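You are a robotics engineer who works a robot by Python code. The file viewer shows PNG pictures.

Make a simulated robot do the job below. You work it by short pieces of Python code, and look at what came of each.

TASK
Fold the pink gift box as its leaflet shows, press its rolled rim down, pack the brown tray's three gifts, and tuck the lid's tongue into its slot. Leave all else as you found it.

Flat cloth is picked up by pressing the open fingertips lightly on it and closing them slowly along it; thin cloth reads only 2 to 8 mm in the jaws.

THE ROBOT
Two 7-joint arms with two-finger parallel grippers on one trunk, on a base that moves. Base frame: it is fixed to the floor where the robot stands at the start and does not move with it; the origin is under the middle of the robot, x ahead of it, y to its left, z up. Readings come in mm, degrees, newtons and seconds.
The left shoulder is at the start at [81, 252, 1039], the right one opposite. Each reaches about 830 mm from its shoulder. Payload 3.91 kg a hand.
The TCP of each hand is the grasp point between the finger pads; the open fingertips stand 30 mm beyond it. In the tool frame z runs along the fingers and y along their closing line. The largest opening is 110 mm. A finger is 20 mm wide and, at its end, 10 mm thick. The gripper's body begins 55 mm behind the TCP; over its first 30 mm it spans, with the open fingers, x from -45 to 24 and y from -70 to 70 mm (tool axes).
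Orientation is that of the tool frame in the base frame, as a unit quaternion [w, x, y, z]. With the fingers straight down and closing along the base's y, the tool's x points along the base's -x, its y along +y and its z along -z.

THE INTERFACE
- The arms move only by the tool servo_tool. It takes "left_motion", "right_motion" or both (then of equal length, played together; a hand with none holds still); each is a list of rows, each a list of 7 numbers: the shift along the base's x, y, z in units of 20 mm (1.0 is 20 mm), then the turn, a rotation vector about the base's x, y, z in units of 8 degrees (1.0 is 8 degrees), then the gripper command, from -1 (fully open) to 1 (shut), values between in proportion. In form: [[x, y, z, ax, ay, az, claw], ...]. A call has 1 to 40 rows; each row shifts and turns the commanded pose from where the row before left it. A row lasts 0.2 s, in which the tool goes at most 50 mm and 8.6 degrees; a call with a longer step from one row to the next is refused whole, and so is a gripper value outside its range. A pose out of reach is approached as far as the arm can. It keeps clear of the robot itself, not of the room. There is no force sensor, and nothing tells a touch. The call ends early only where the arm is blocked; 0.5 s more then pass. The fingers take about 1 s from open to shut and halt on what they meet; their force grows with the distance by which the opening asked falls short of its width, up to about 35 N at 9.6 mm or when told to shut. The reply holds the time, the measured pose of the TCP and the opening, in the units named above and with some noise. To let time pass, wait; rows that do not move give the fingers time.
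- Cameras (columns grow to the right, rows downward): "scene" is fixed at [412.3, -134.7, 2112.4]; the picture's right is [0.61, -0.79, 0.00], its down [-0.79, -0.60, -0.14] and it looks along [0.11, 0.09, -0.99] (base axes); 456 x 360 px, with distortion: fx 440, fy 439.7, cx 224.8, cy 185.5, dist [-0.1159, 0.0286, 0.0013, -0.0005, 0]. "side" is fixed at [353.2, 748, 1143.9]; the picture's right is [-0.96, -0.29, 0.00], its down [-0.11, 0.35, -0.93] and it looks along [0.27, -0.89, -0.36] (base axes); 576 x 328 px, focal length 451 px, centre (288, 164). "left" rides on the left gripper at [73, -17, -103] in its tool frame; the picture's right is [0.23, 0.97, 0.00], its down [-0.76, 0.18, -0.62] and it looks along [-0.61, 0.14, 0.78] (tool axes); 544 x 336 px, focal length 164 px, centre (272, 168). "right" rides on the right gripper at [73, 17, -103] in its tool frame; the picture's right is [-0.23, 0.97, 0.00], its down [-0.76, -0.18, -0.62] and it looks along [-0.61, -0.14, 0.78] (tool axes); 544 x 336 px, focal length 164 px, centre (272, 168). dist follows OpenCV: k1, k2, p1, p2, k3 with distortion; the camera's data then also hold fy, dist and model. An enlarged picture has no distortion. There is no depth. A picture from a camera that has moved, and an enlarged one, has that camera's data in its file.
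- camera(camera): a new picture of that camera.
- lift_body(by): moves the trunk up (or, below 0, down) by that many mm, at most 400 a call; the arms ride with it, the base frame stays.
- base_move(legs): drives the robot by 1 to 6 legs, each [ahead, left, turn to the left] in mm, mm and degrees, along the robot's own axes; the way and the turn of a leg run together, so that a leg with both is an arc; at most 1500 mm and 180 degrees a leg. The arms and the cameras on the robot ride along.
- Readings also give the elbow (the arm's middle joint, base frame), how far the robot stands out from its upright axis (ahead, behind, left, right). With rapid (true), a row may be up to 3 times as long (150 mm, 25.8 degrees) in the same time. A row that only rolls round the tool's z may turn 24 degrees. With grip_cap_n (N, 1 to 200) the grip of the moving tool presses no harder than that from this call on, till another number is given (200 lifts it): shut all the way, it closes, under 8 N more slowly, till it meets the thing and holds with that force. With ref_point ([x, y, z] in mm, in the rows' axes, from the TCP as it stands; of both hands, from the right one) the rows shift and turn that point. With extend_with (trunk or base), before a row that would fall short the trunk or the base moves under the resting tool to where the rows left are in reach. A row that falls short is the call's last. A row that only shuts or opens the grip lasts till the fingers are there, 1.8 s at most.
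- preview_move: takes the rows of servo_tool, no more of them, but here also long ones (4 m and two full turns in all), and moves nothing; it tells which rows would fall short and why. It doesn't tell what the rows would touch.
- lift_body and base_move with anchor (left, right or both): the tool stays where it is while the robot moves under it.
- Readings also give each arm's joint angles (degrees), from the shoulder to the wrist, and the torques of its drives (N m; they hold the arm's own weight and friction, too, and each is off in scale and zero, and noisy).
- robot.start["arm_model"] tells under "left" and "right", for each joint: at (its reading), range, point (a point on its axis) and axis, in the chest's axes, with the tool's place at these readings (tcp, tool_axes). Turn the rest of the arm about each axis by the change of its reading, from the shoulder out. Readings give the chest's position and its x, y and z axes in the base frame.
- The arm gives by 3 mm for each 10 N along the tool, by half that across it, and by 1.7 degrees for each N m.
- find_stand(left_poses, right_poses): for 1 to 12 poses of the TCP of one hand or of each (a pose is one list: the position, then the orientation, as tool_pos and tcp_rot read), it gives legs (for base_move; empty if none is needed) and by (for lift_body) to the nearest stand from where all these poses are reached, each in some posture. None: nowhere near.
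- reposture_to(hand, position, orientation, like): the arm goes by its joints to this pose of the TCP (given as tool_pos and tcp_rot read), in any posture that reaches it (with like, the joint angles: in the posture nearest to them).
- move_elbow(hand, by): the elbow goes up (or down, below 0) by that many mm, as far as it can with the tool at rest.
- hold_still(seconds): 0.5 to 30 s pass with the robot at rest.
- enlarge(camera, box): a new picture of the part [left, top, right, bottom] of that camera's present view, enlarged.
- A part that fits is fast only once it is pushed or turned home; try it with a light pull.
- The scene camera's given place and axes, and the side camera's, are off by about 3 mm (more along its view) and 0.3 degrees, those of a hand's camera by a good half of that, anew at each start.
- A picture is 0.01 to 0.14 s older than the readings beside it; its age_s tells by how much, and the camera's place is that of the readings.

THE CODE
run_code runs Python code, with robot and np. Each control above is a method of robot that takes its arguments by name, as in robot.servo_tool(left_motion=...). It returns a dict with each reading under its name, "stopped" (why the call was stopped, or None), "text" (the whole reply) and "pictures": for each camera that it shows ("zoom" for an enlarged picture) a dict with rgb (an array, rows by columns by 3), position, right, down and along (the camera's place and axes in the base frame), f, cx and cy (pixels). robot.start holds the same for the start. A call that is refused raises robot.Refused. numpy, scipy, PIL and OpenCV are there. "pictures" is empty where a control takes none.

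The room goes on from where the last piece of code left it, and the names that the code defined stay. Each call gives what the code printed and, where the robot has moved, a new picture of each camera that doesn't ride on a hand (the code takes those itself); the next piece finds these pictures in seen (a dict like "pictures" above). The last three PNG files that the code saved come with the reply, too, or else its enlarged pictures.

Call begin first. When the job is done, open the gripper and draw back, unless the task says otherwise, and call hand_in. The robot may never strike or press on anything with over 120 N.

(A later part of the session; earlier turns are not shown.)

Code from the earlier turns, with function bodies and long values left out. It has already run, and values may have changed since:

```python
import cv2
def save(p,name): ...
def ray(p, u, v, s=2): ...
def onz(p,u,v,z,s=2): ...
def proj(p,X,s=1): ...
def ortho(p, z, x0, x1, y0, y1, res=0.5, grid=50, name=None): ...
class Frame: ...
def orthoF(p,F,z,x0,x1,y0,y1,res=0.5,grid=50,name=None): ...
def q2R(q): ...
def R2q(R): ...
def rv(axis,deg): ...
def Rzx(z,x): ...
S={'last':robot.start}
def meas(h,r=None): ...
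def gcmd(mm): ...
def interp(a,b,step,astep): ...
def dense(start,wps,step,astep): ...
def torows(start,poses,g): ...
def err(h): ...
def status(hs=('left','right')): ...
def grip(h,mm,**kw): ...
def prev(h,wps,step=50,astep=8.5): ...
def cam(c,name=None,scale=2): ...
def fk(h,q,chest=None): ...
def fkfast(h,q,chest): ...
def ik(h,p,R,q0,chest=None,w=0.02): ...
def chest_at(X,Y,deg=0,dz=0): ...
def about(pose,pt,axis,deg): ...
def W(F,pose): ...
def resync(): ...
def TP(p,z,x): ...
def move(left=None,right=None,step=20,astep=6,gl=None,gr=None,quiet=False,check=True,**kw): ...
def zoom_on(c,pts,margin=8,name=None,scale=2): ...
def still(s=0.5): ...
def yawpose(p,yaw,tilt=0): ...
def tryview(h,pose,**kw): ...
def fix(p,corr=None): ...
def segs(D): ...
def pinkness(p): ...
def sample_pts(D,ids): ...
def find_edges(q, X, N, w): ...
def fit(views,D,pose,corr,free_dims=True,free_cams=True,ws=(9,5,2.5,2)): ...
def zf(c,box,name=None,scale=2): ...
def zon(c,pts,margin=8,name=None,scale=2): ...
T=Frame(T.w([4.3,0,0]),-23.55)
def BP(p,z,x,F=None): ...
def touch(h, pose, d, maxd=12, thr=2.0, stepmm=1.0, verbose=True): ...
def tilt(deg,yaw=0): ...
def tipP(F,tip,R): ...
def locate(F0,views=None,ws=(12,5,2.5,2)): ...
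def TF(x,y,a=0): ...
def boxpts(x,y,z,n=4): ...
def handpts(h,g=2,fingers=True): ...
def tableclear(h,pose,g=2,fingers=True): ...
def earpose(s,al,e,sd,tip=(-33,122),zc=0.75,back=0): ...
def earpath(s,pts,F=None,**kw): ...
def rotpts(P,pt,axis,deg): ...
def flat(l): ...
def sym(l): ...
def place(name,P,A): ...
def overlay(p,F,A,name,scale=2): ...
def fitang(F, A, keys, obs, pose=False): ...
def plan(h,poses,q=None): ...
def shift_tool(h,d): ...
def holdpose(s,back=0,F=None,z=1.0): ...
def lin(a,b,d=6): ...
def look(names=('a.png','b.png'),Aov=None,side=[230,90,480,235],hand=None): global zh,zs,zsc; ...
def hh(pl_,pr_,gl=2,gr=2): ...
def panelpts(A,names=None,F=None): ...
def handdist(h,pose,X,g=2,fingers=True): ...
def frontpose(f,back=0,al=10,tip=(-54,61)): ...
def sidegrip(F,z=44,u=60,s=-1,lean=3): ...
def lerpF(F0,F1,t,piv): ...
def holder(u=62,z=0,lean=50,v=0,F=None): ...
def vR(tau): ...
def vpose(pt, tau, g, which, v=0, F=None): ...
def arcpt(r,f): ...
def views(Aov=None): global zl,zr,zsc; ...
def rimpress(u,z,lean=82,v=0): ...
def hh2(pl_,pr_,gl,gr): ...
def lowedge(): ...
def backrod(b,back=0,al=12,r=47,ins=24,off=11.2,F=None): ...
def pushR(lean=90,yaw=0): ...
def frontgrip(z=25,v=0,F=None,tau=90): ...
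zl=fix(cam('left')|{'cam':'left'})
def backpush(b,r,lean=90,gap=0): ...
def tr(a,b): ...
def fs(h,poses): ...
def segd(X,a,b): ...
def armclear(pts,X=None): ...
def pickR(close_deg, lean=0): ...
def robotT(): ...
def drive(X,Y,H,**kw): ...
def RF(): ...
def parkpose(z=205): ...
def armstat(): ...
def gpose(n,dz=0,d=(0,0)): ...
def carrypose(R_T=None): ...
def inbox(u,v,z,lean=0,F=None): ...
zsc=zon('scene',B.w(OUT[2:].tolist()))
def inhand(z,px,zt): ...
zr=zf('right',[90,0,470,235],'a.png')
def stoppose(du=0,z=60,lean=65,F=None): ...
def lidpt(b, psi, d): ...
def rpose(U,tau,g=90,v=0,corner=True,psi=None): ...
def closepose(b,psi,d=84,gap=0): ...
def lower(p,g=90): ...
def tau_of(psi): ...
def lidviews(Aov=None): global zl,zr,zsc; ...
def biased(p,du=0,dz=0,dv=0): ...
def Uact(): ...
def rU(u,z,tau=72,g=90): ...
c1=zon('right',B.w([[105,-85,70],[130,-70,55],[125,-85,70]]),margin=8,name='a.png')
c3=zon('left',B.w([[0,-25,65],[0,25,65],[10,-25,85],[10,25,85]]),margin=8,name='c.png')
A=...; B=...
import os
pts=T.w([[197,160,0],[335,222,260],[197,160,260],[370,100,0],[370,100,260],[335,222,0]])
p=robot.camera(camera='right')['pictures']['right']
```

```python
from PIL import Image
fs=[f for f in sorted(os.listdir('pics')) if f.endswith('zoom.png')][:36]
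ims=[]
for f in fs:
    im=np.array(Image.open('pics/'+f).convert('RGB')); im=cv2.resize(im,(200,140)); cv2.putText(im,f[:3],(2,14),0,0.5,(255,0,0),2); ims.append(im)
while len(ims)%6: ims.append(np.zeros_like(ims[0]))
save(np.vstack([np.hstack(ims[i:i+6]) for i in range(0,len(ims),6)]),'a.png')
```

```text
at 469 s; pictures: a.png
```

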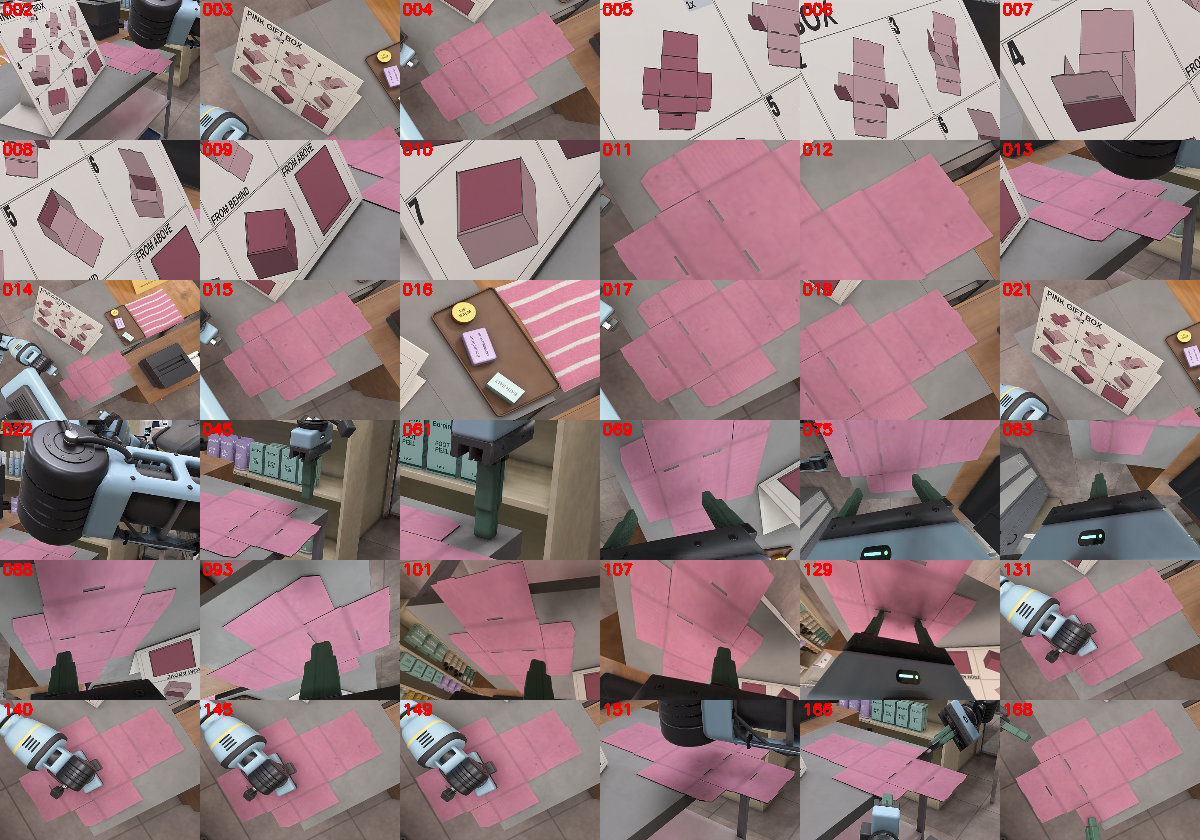

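View /workdir/runs/start0/pics/010_zoom.png

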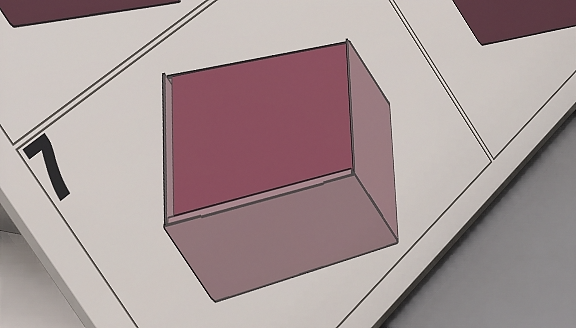

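View /workdir/runs/start0/pics/012_zoom.png

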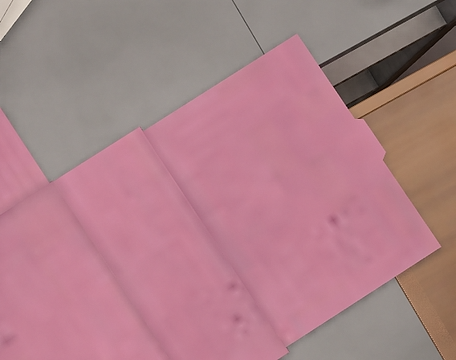

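View /workdir/runs/start0/pics/009_zoom.png

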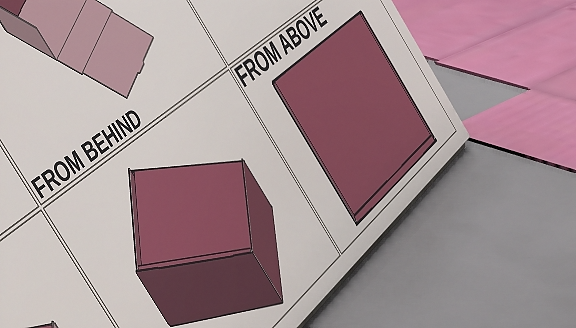

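```python
def lpose(u,z,lean=45,v=0):
    a=np.radians(lean); R=Rzx([np.sin(a),0,-np.cos(a)],[np.cos(a),0,np.sin(a)])
    return tipP(B,np.array([u,v,z])+10*R[:,0],R)
def Lact():
    p,R=meas('left'); Rl=B.R.T@R; tip=B.l(p)+30*Rl[:,2]; return tip-10*Rl[:,0], tip+10*Rl[:,0]
print(Lact(), Uact())
move(left=[lpose(-30,55,65),lpose(-25,98,45),lpose(14,98,45)],step=12,astep=4)
print(Lact()); armstat()
lidviews(None)
```

```text
(array([-16.5,   2.1,  40.8]), array([-8.1,  1.9, 58.9])) [array([89.6, -0.4, 66.9]), array([174.6,  -2.4,  38.7])]
left T-pos [101.8 -56.7 124.2] err(T) [ 0.2  0.2 -2.1] rot [0.  0.1 0. ] open 60.0 q [126.  34. -91.  92. -60.  54. -42.]
(array([13.8,  0.1, 95.9]), array([ 27.9,   0.2, 110.1]))
elbow [ -85. -509.  261.] leaflet clear 427 box clear 148
at 471 s; pictures: scene, side, a.png, b.png, c.png
```

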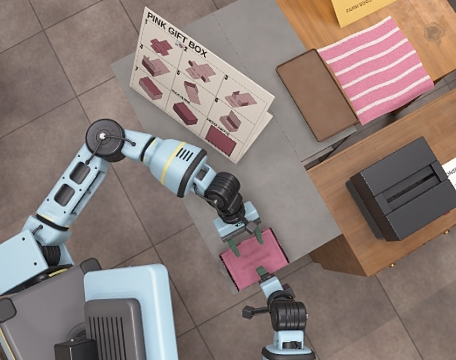

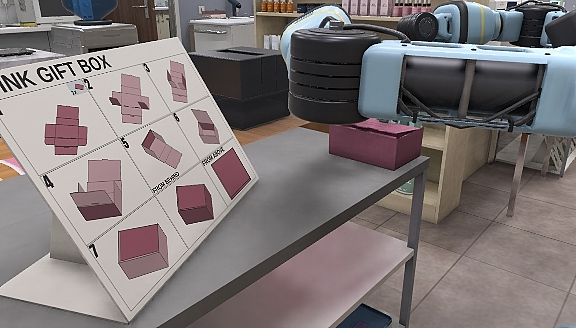

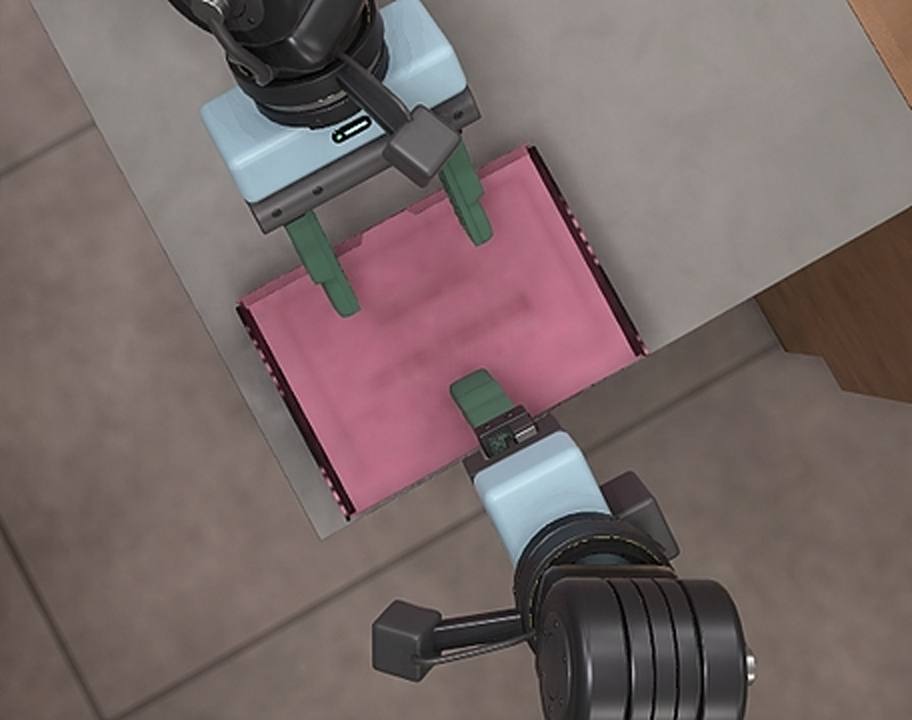

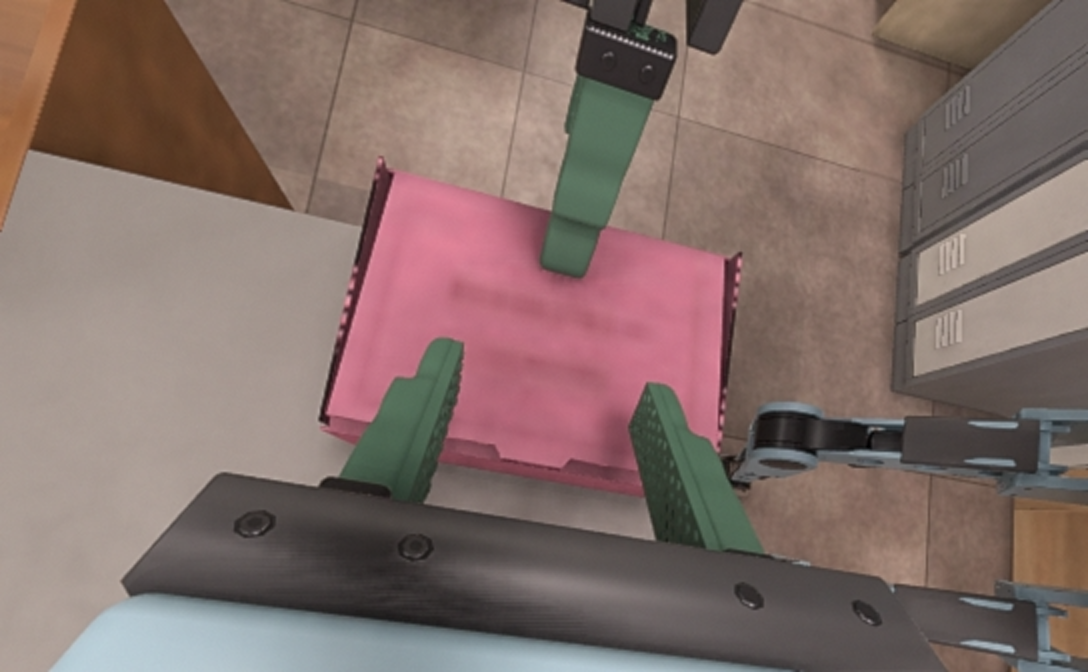

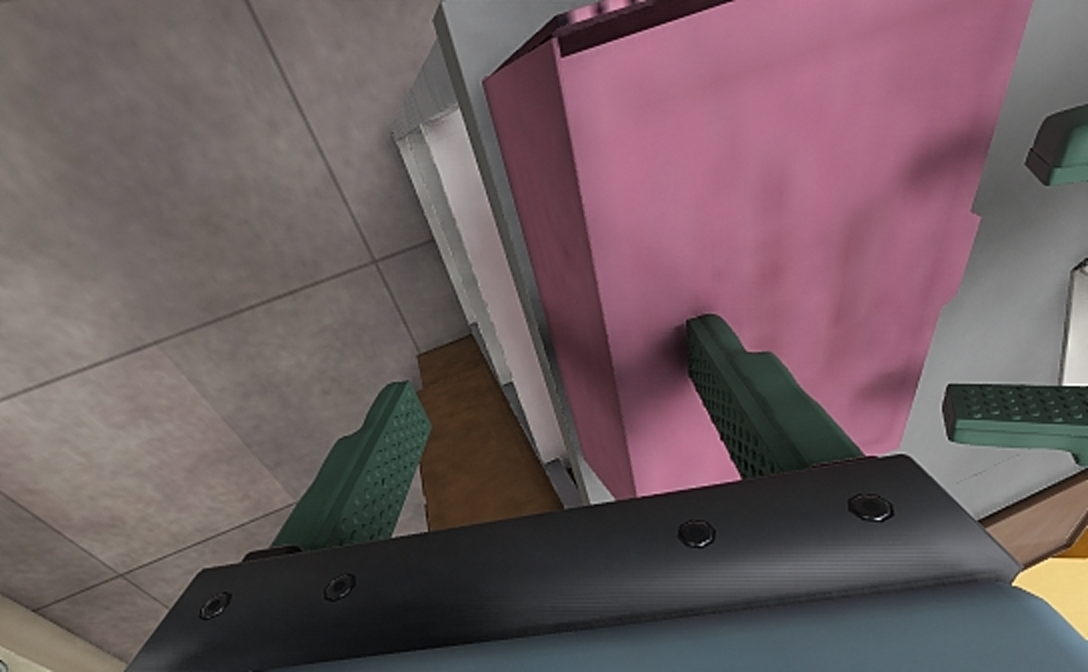

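```python
def lview(box=(190,120,370,260),name='b.png'):
    global zl
    zl=zf('left',list(box),name); return zl
for z in (82,76,73):
    move(left=[lpose(14,z,45)],step=3,quiet=True); print(z,Lact()[0],err('left'))
lview()
zr=zf('right',[270,0,480,200],'c.png')
zs=zon('side',B.w([[-5,90,0],[-5,-90,0],[120,90,90],[120,-90,90]]),name='a.png')
```

```text
82 [14.1  0.7 80.7] (array([ 0.6, -0.4, -1.3]), array([-0.1,  0.1,  0.1]))
76 [13.5  0.4 74.8] (array([ 0.6,  0.2, -1.2]), array([0.1, 0. , 0. ]))
73 [14.6  1.3 73.2] (array([ 1. , -1.2,  0.2]), array([0.1, 0. , 0. ]))
at 474 s; pictures: scene, side, b.png, c.png, a.png
```

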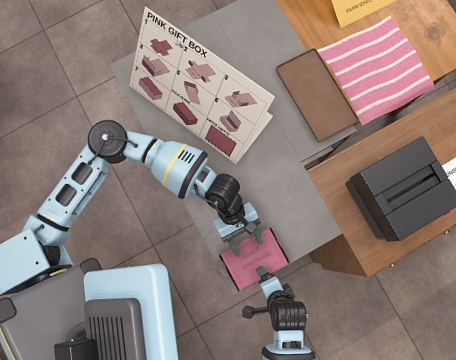

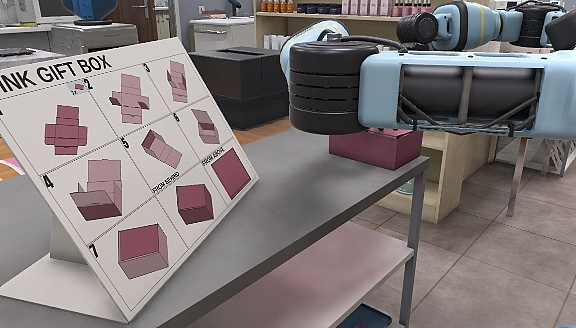

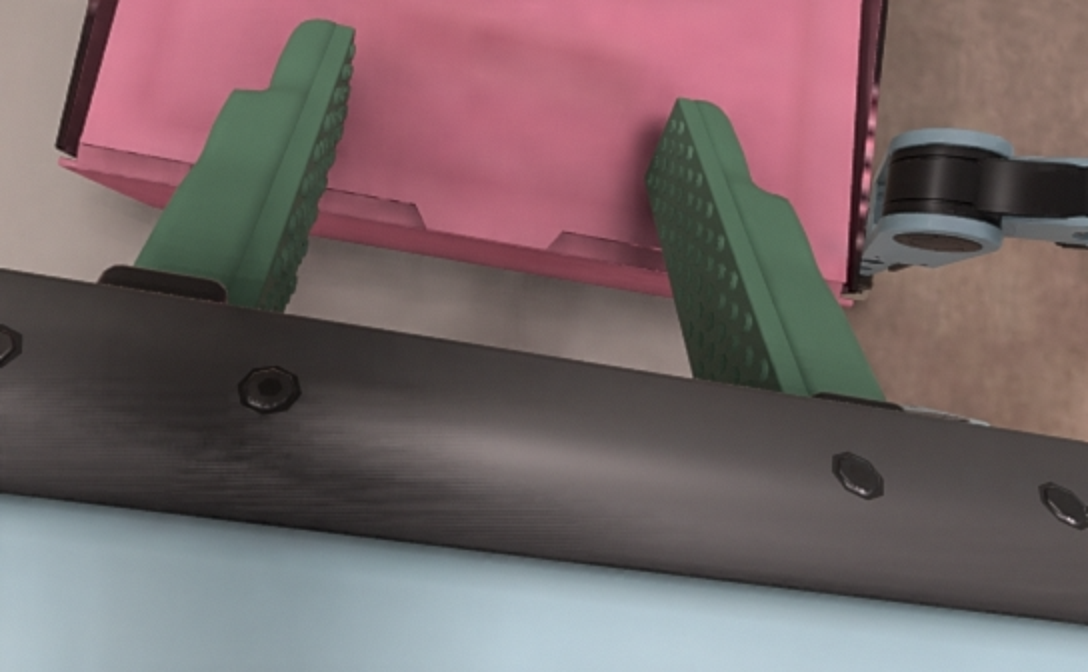

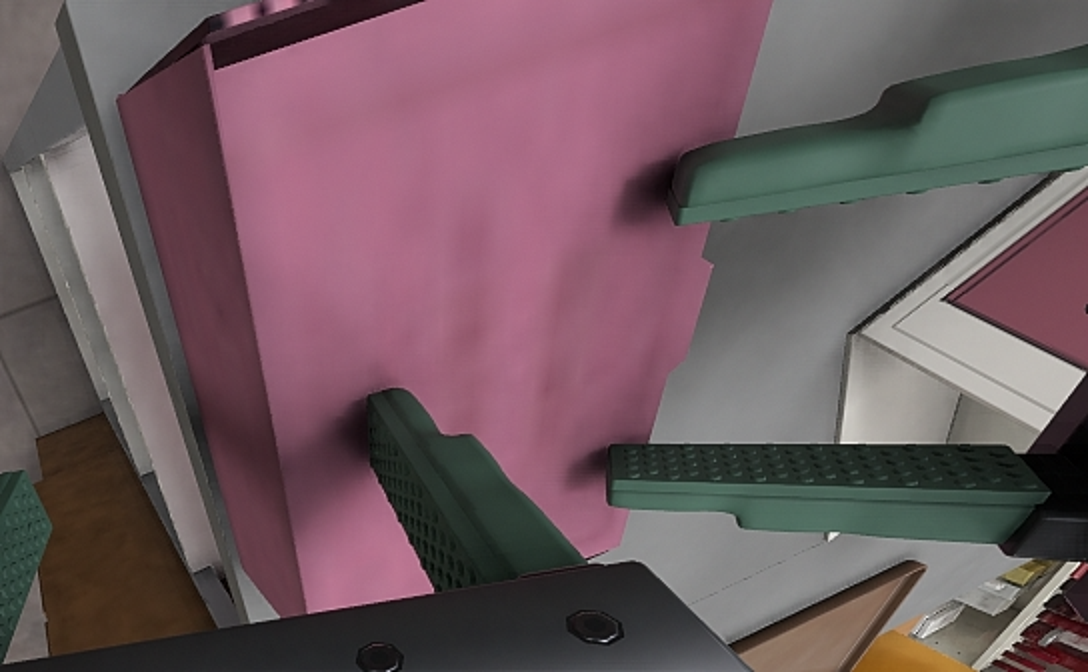

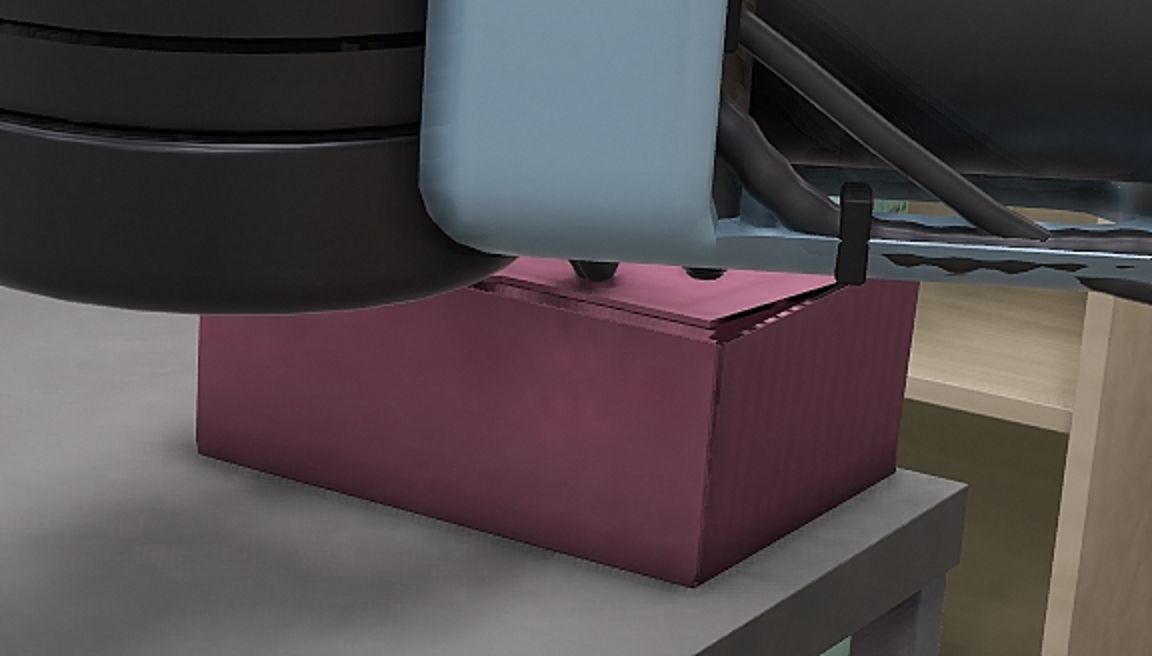

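```python
def sview(name='a.png'):
    global zs
    zs=zon('side',B.w([[-5,90,30],[-5,-90,30],[120,90,90],[120,-90,90]]),name=name); return zs
def rview(box=(270,0,480,130),name='c.png'):
    global zr
    zr=zf('right',list(box),name); return zr
for z in (70,68):
    move(left=[lpose(14,z,45)],step=2,quiet=True); print(z,Lact()[0],err('left'))
print(Uact(),err('right'))
lview(); rview((330,20,490,190)); sview();
```

```text
70 [15.   1.9 72.9] (array([ 1.4, -1.6,  2.8]), array([-0.2,  0.1, -0.2]))
68 [15.2  1.5 72.7] (array([ 1. , -1.6,  4.6]), array([-0.3,  0.2, -0. ]))
[array([89.1,  0.3, 67. ]), array([174.2,  -1.7,  39.2])] (array([0.3, 3.9, 2.5]), array([ 0. , -0.2, -0. ]))
at 476 s; pictures: scene, side, b.png, c.png, a.png
```

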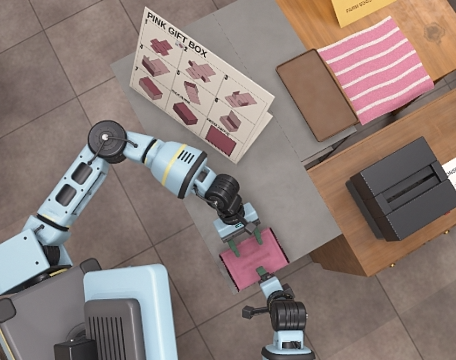

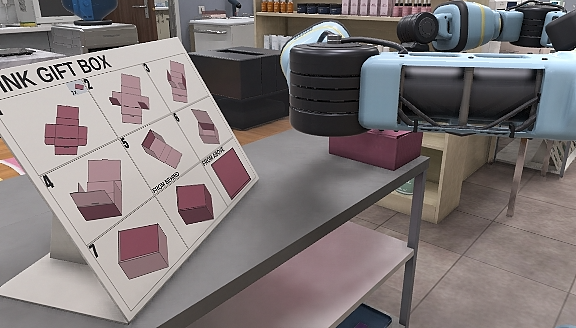

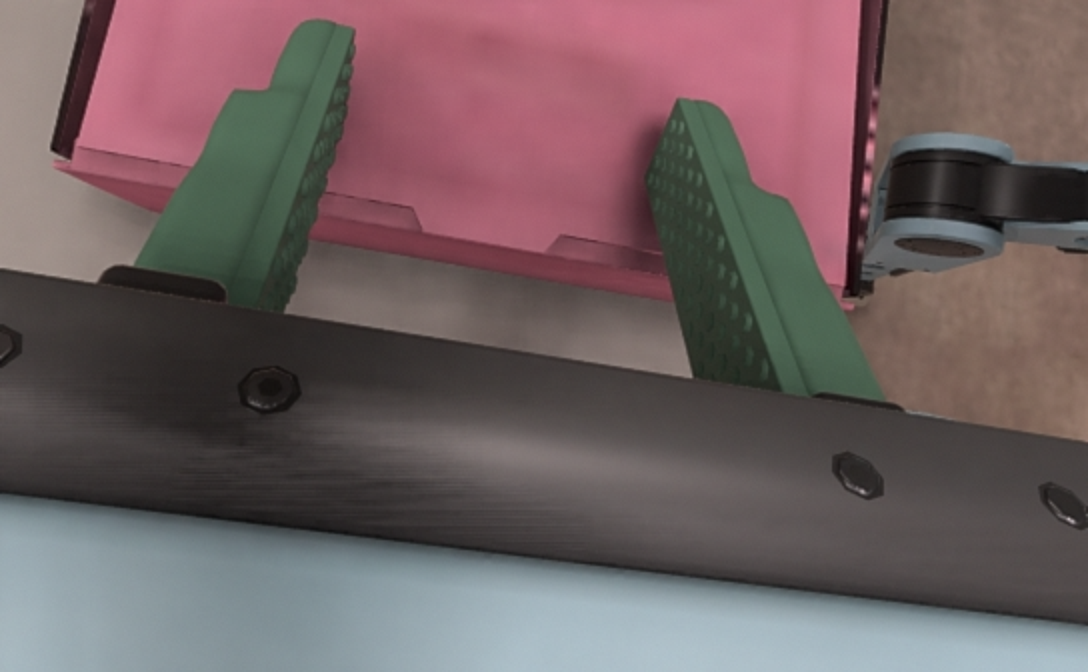

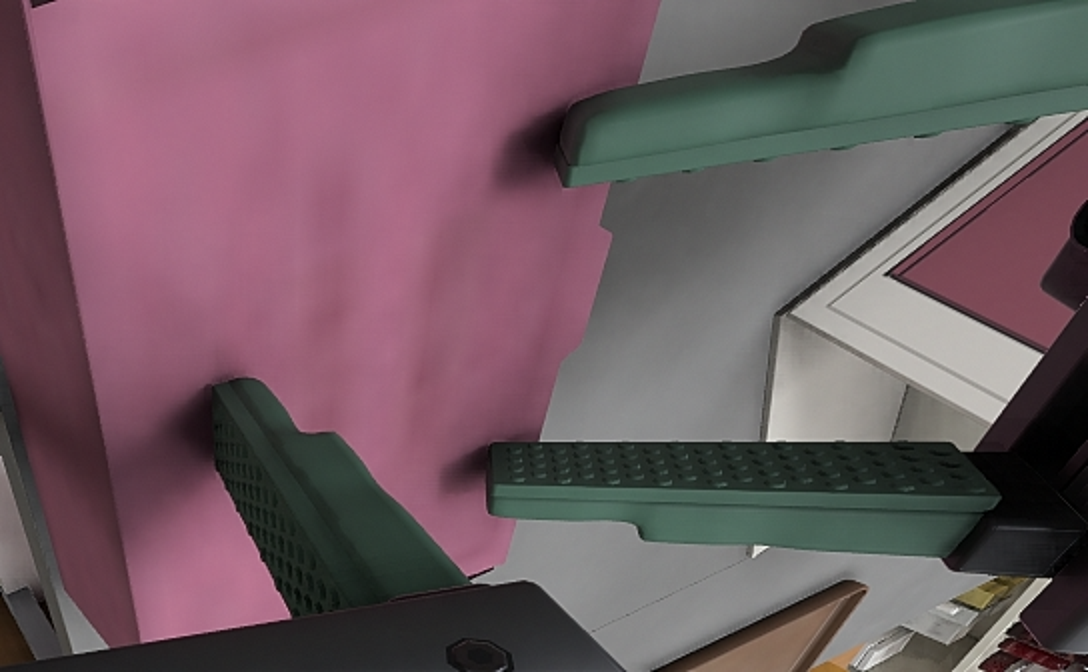

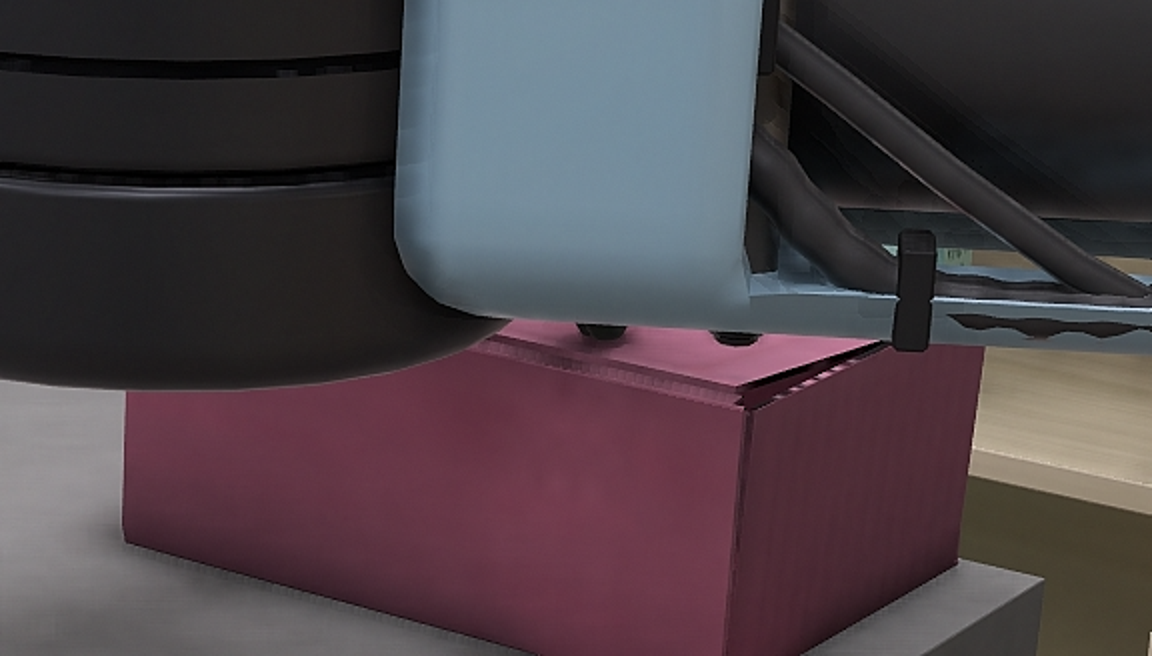

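```python
move(left=[lpose(14,72.5,45)],step=3,quiet=True); print(Lact()[0],err('left'))
def rL(u,z,tau=45,g=90):
    t=np.radians(tau); return rpose((u-g*np.sin(t),z+g*np.cos(t)),tau,g)
path=[rpose((88,85),72),rpose((80,92),58),rL(130,26,45),rL(122,14,45)]
for p in path: print(B.l(p[0]))
move(right=path,step=10,astep=4)
print(Uact(),err('right')); armstat()
zr=zf('right',[70,0,470,247],'c.png'); zl=zf('left',[120,0,420,250],'b.png'); sview();
```

```text
[15.1  1.6 72.8] (array([ 1.1, -1.6,  0.2]), array([-0.1,  0.1, -0.1]))
[140.1  -0.   99.6]
[134.1   0.   93.6]
[119.4   0.   79. ]
[111.4  -0.   67. ]
right T-pos [  98.4 -167.1   68.5] err(T) [-1.8  1.4  1.5] rot [-0.3  0.1 -0. ] open 89.5 q [112.  40. -82.  96. 110. -56.  47.]
[array([57.1, -1.8, 78.7]), array([120.7,  -2. ,  15.7])] (array([-1.1,  2. ,  1.5]), array([-0.2,  0.2, -0. ]))
elbow [-103. -534.  197.] leaflet clear 443 box clear 123
at 479 s; pictures: scene, side, c.png, b.png, a.png
```

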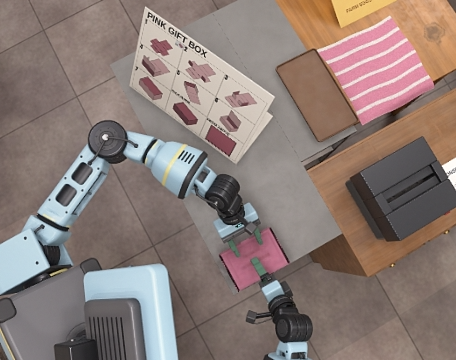

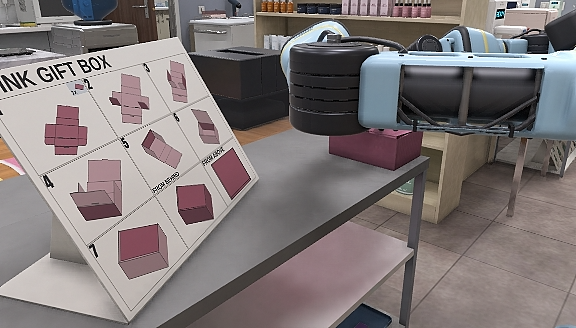

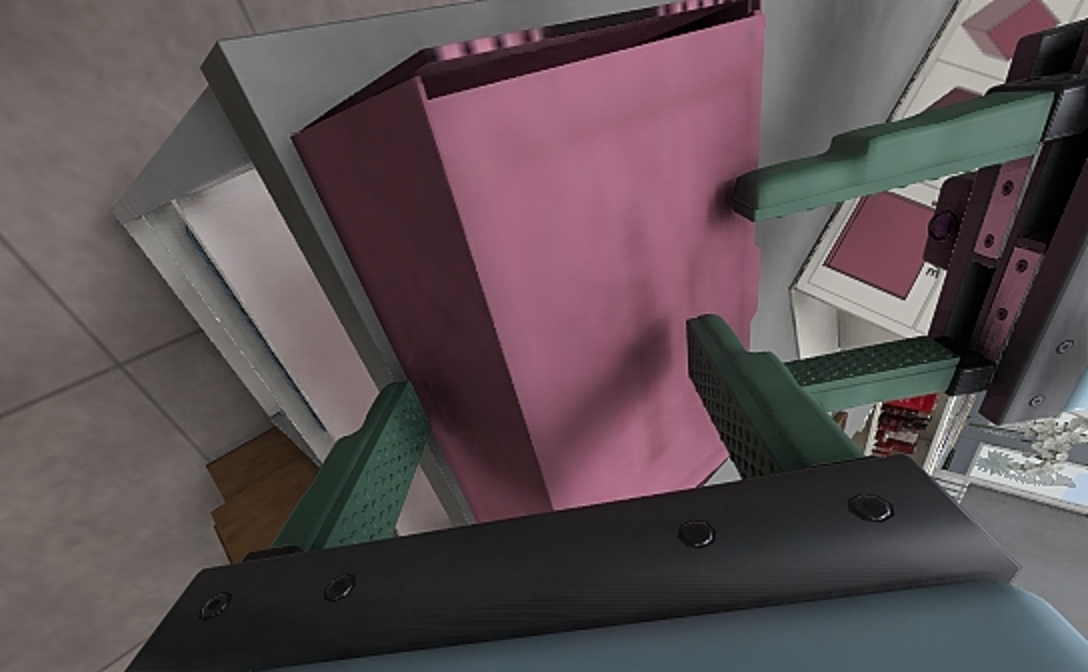

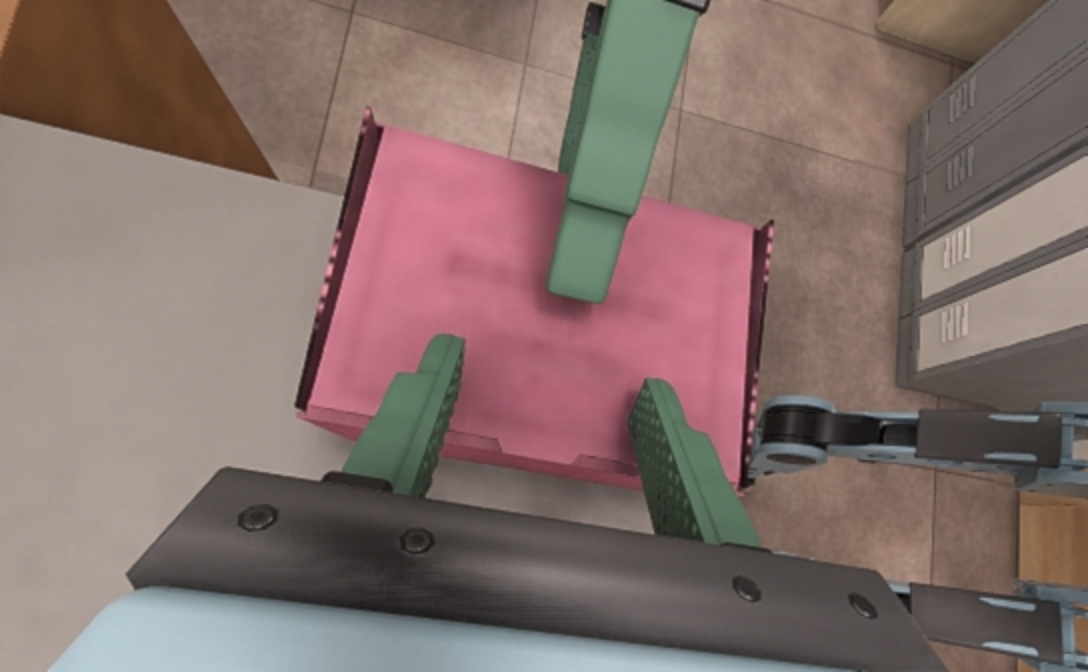

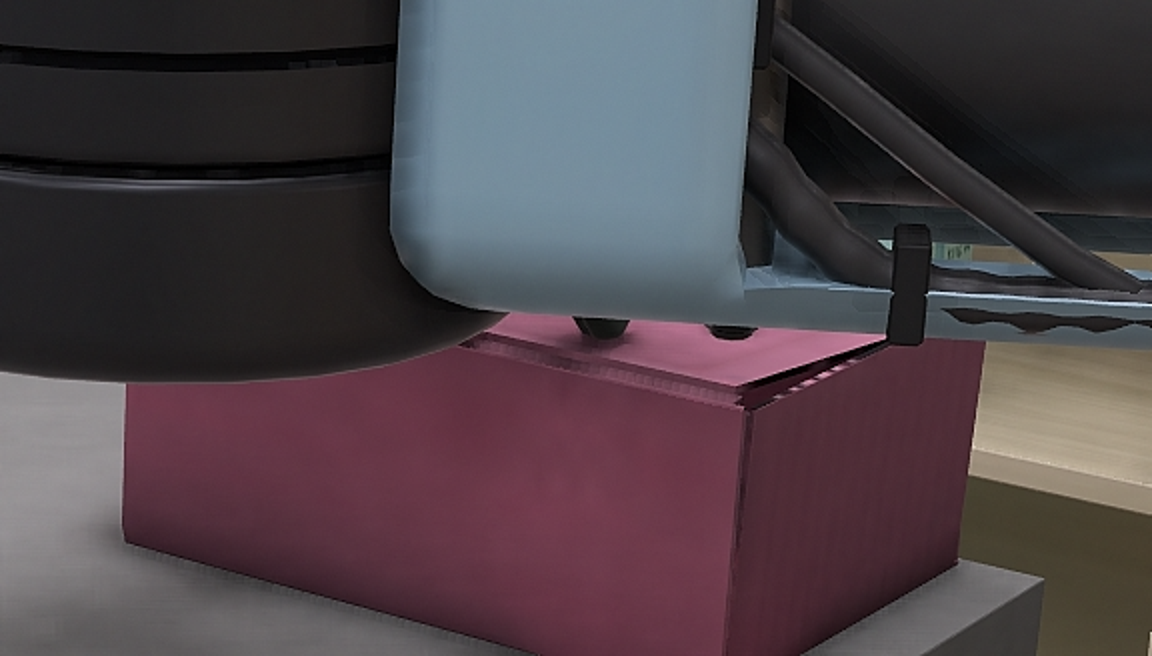

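```python
move(left=[lpose(14,68.5,45)],step=3,quiet=True); print(Lact()[0],err('left'))
for u in (117,112):
    move(right=[biased(rL(u,11.5,45),0,0,1.5)],step=1.5,quiet=True); print(u,Uact(),err('right')[0],'L',Lact()[0])
zr=zf('right',[70,0,470,247],'c.png'); lview(); sview();
```

```text
[14.  -0.  70.8] (array([-0. ,  0.1,  2.2]), array([-0.3,  0. ,  0.1]))
117 [array([51.9, -1.5, 76.5]), array([115.4,  -1.4,  13.5])] [-2.   2.7  1.8] L [14.4  0.1 70.6]
112 [array([46.7, -0.7, 76.2]), array([110.9,  -0.7,  13.5])] [-1.3  2.3  1.8] L [14.4  0.1 70.4]
at 482 s; pictures: scene, side, c.png, b.png, a.png
```

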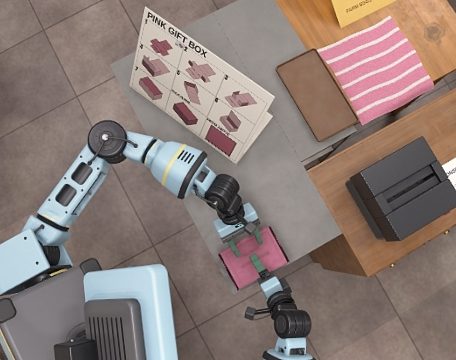

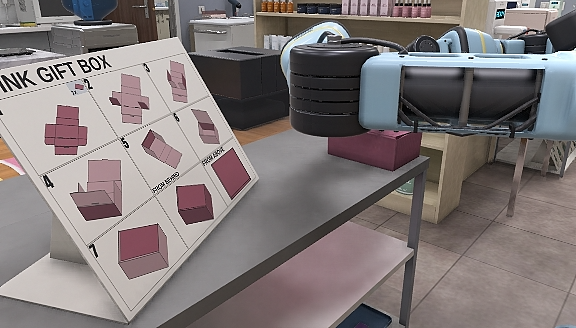

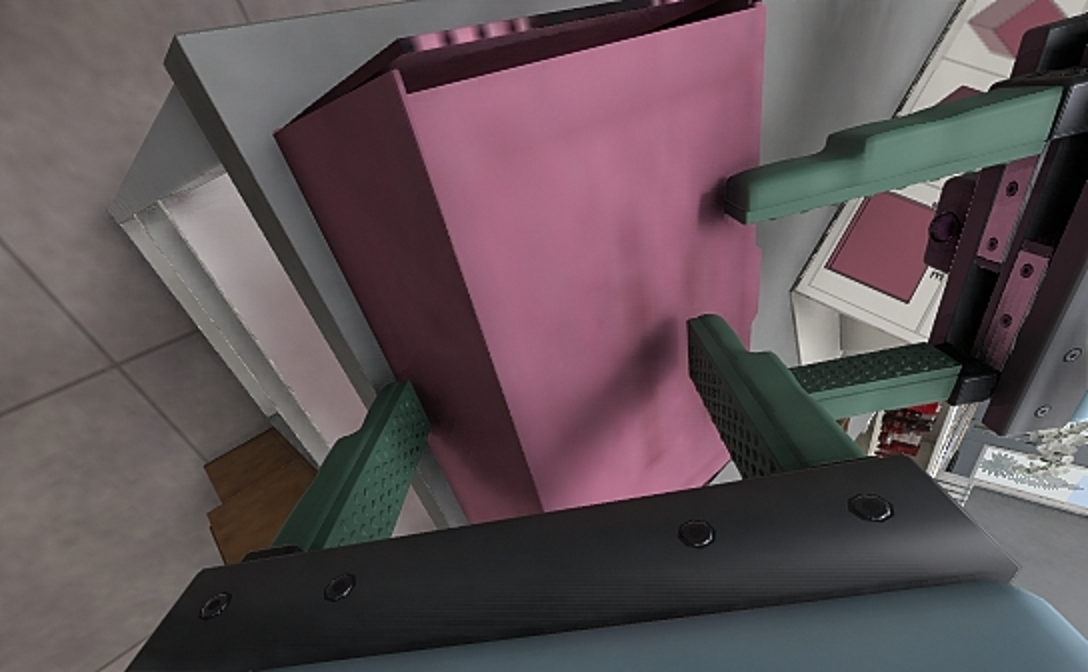

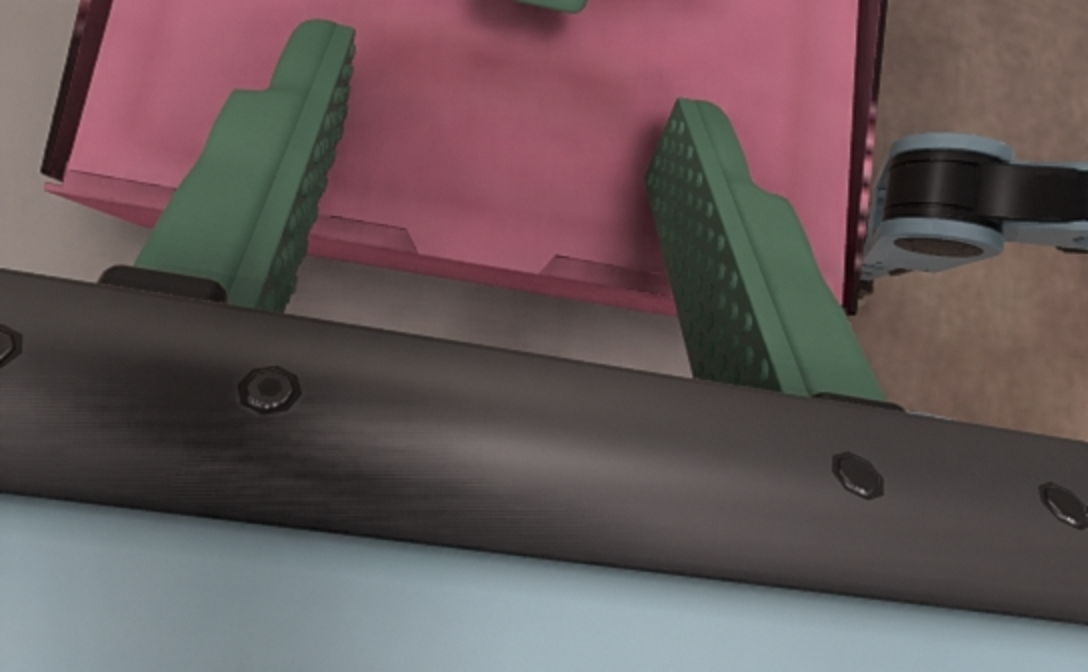

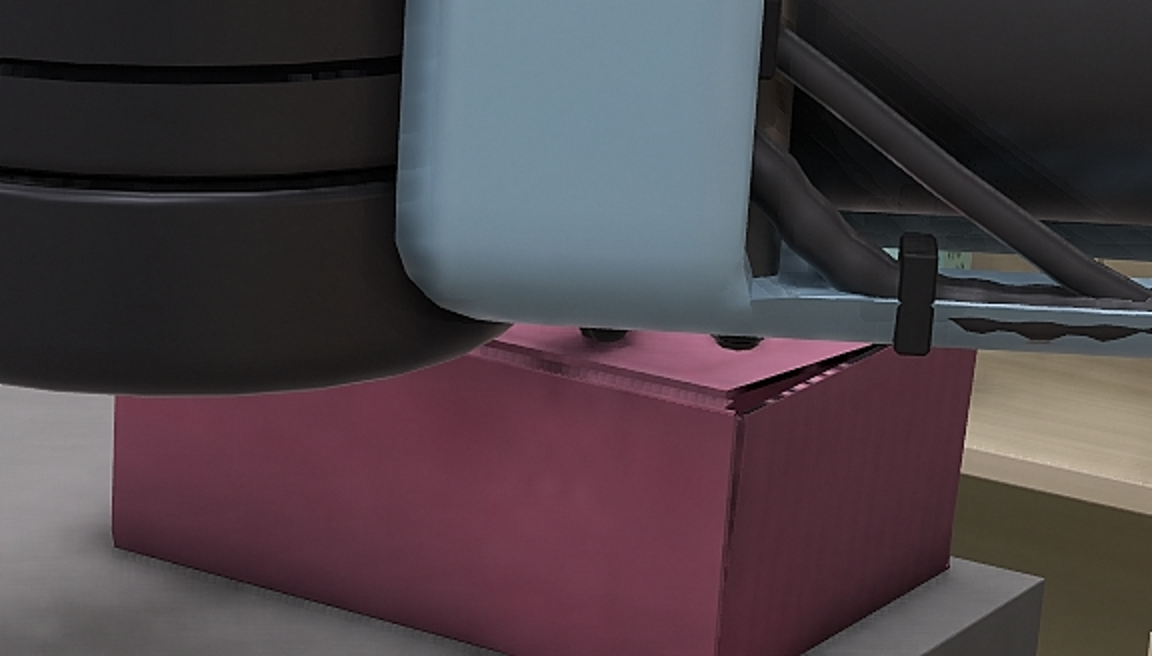

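```python
B=Frame(B.w([-4.2,0,0]),B.deg); print(T.l(B.o))
print(Lact()[0],Uact())
def tq(h):
    r=S['last']; return [ (k,np.round(r[k],2)) for k in r if 'torq' in k and h in k]
print(tq('left'))
for z in (66,63):
    move(left=[lpose(18,z,45)],step=4,quiet=True); print(z,Lact()[0],err('left'),tq('left'))
zr=zf('right',[250,0,450,124],'c.png'); lview(); sview();
```

```text
[101.7 -52.9   0. ]
[18.6  0.1 70.4] [array([50.9, -0.7, 76.2]), array([115.1,  -0.7,  13.5])]
[('left_joint torques', array([16.5,  0.2,  5.6, -0.6, -0.5,  0.4,  0.1]))]
66 [19.   0.3 69.3] (array([-0.1, -0.7,  3.1]), array([-0.6,  0.2,  0. ])) [('left_joint torques', array([14.1,  1.2,  3.7, -1.1, -0.7,  1. , -0.2]))]
63 [18.9  0.2 69.2] (array([-0.1, -0.5,  6. ]), array([-0.7,  0.2,  0. ])) [('left_joint torques', array([11.8,  1.6,  1.9, -0.8, -1.1,  1.3, -0.2]))]
at 483 s; pictures: scene, side, c.png, b.png, a.png
```

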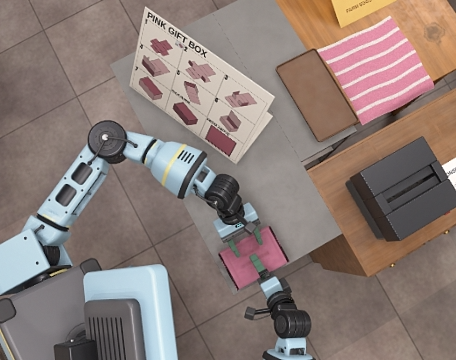

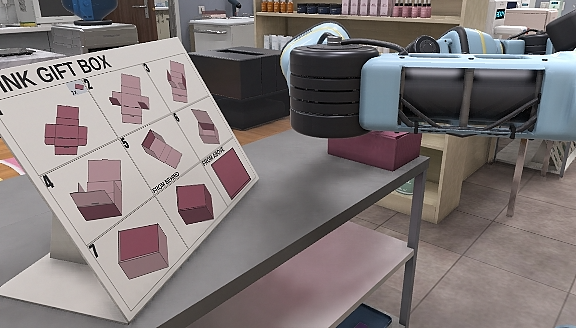

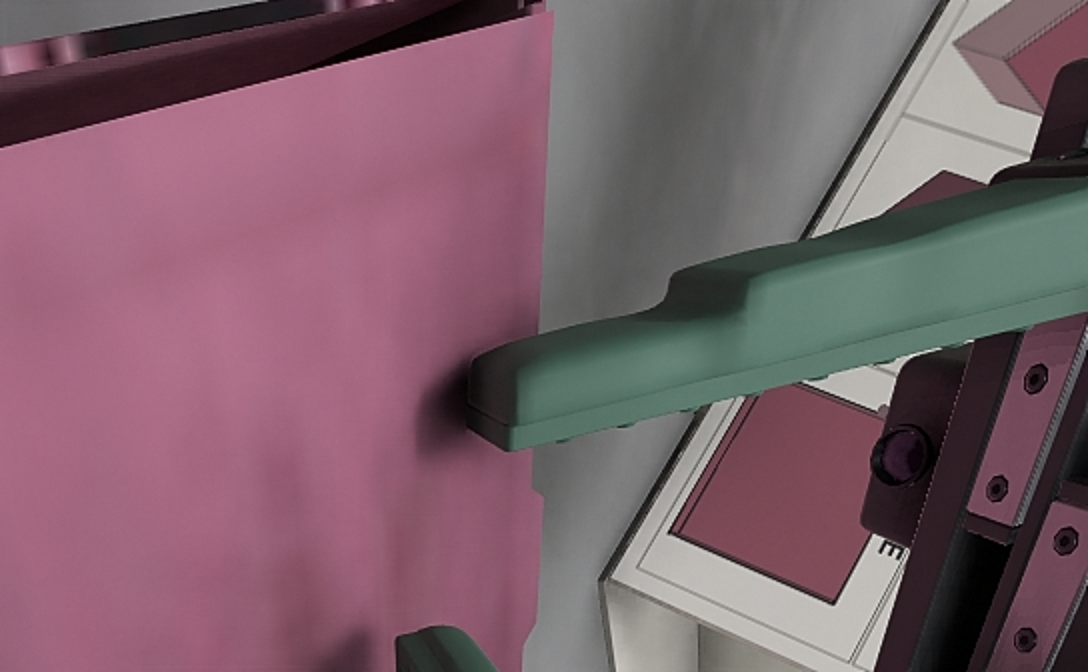

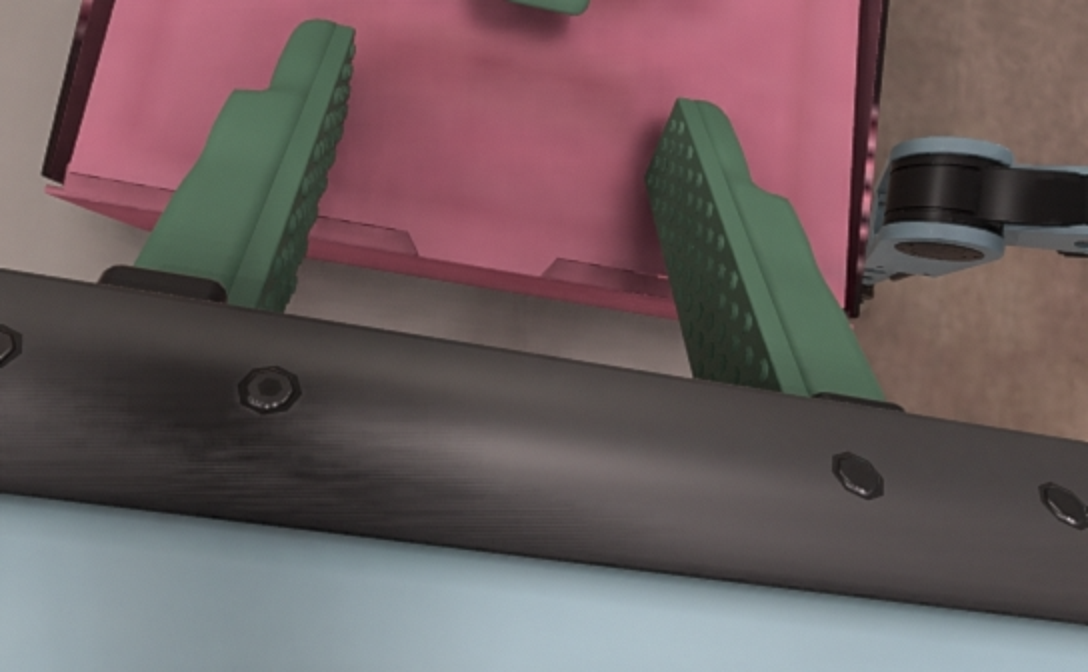

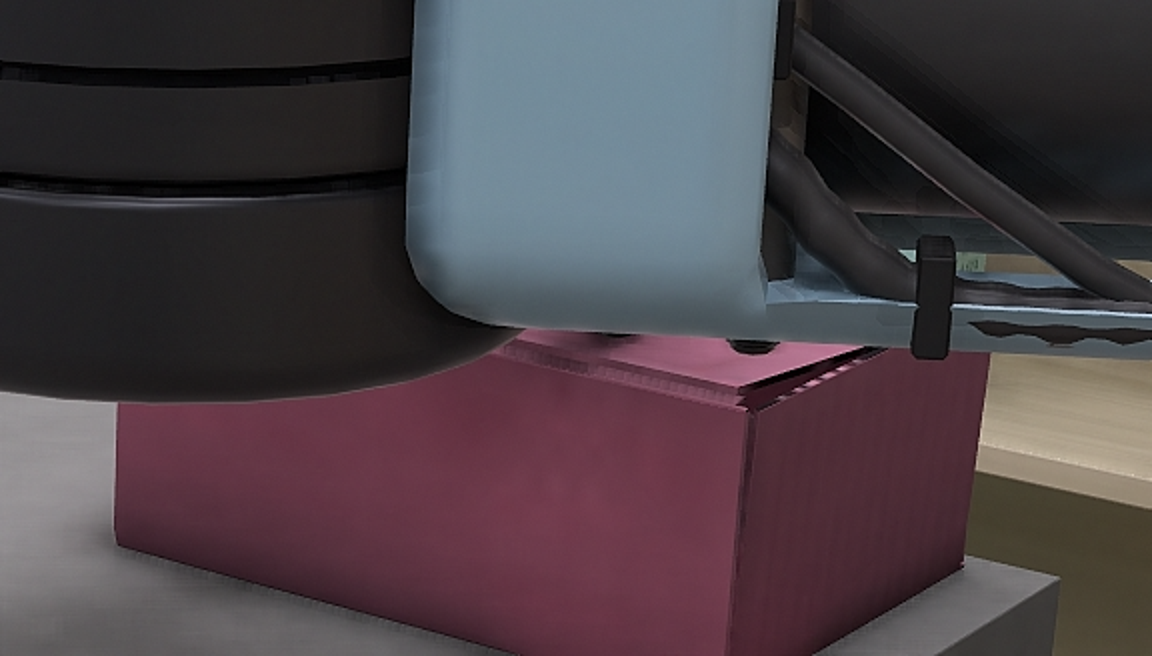

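```python
zs=zon('side',B.w([[0,-85,55],[0,-20,80],[30,-85,80],[0,-85,80]]),margin=3,name='a.png')
zl=zf('left',[235,175,325,230],'b.png')
zr=zf('right',[290,0,380,55],'c.png')
def onv(p,px,v):
    o,d=ray(p,*px); o=B.l(o); d=B.R.T@d; return o+d*(v-o[1])/d[1]
def onu(p,px,u):
    o,d=ray(p,*px); o=B.l(o); d=B.R.T@d; return o+d*(u-o[0])/d[0]
for p in (zs,zl,zr): print(B.l(np.array(p['position'])),p['f'])
```

```text
[-772.9 -472.4  339.7] 5911.7
[-19.   19.5 225.5] 989.1
[165.8 -69.8 149.6] 989.1
at 483 s; pictures: a.png, b.png, c.png
```

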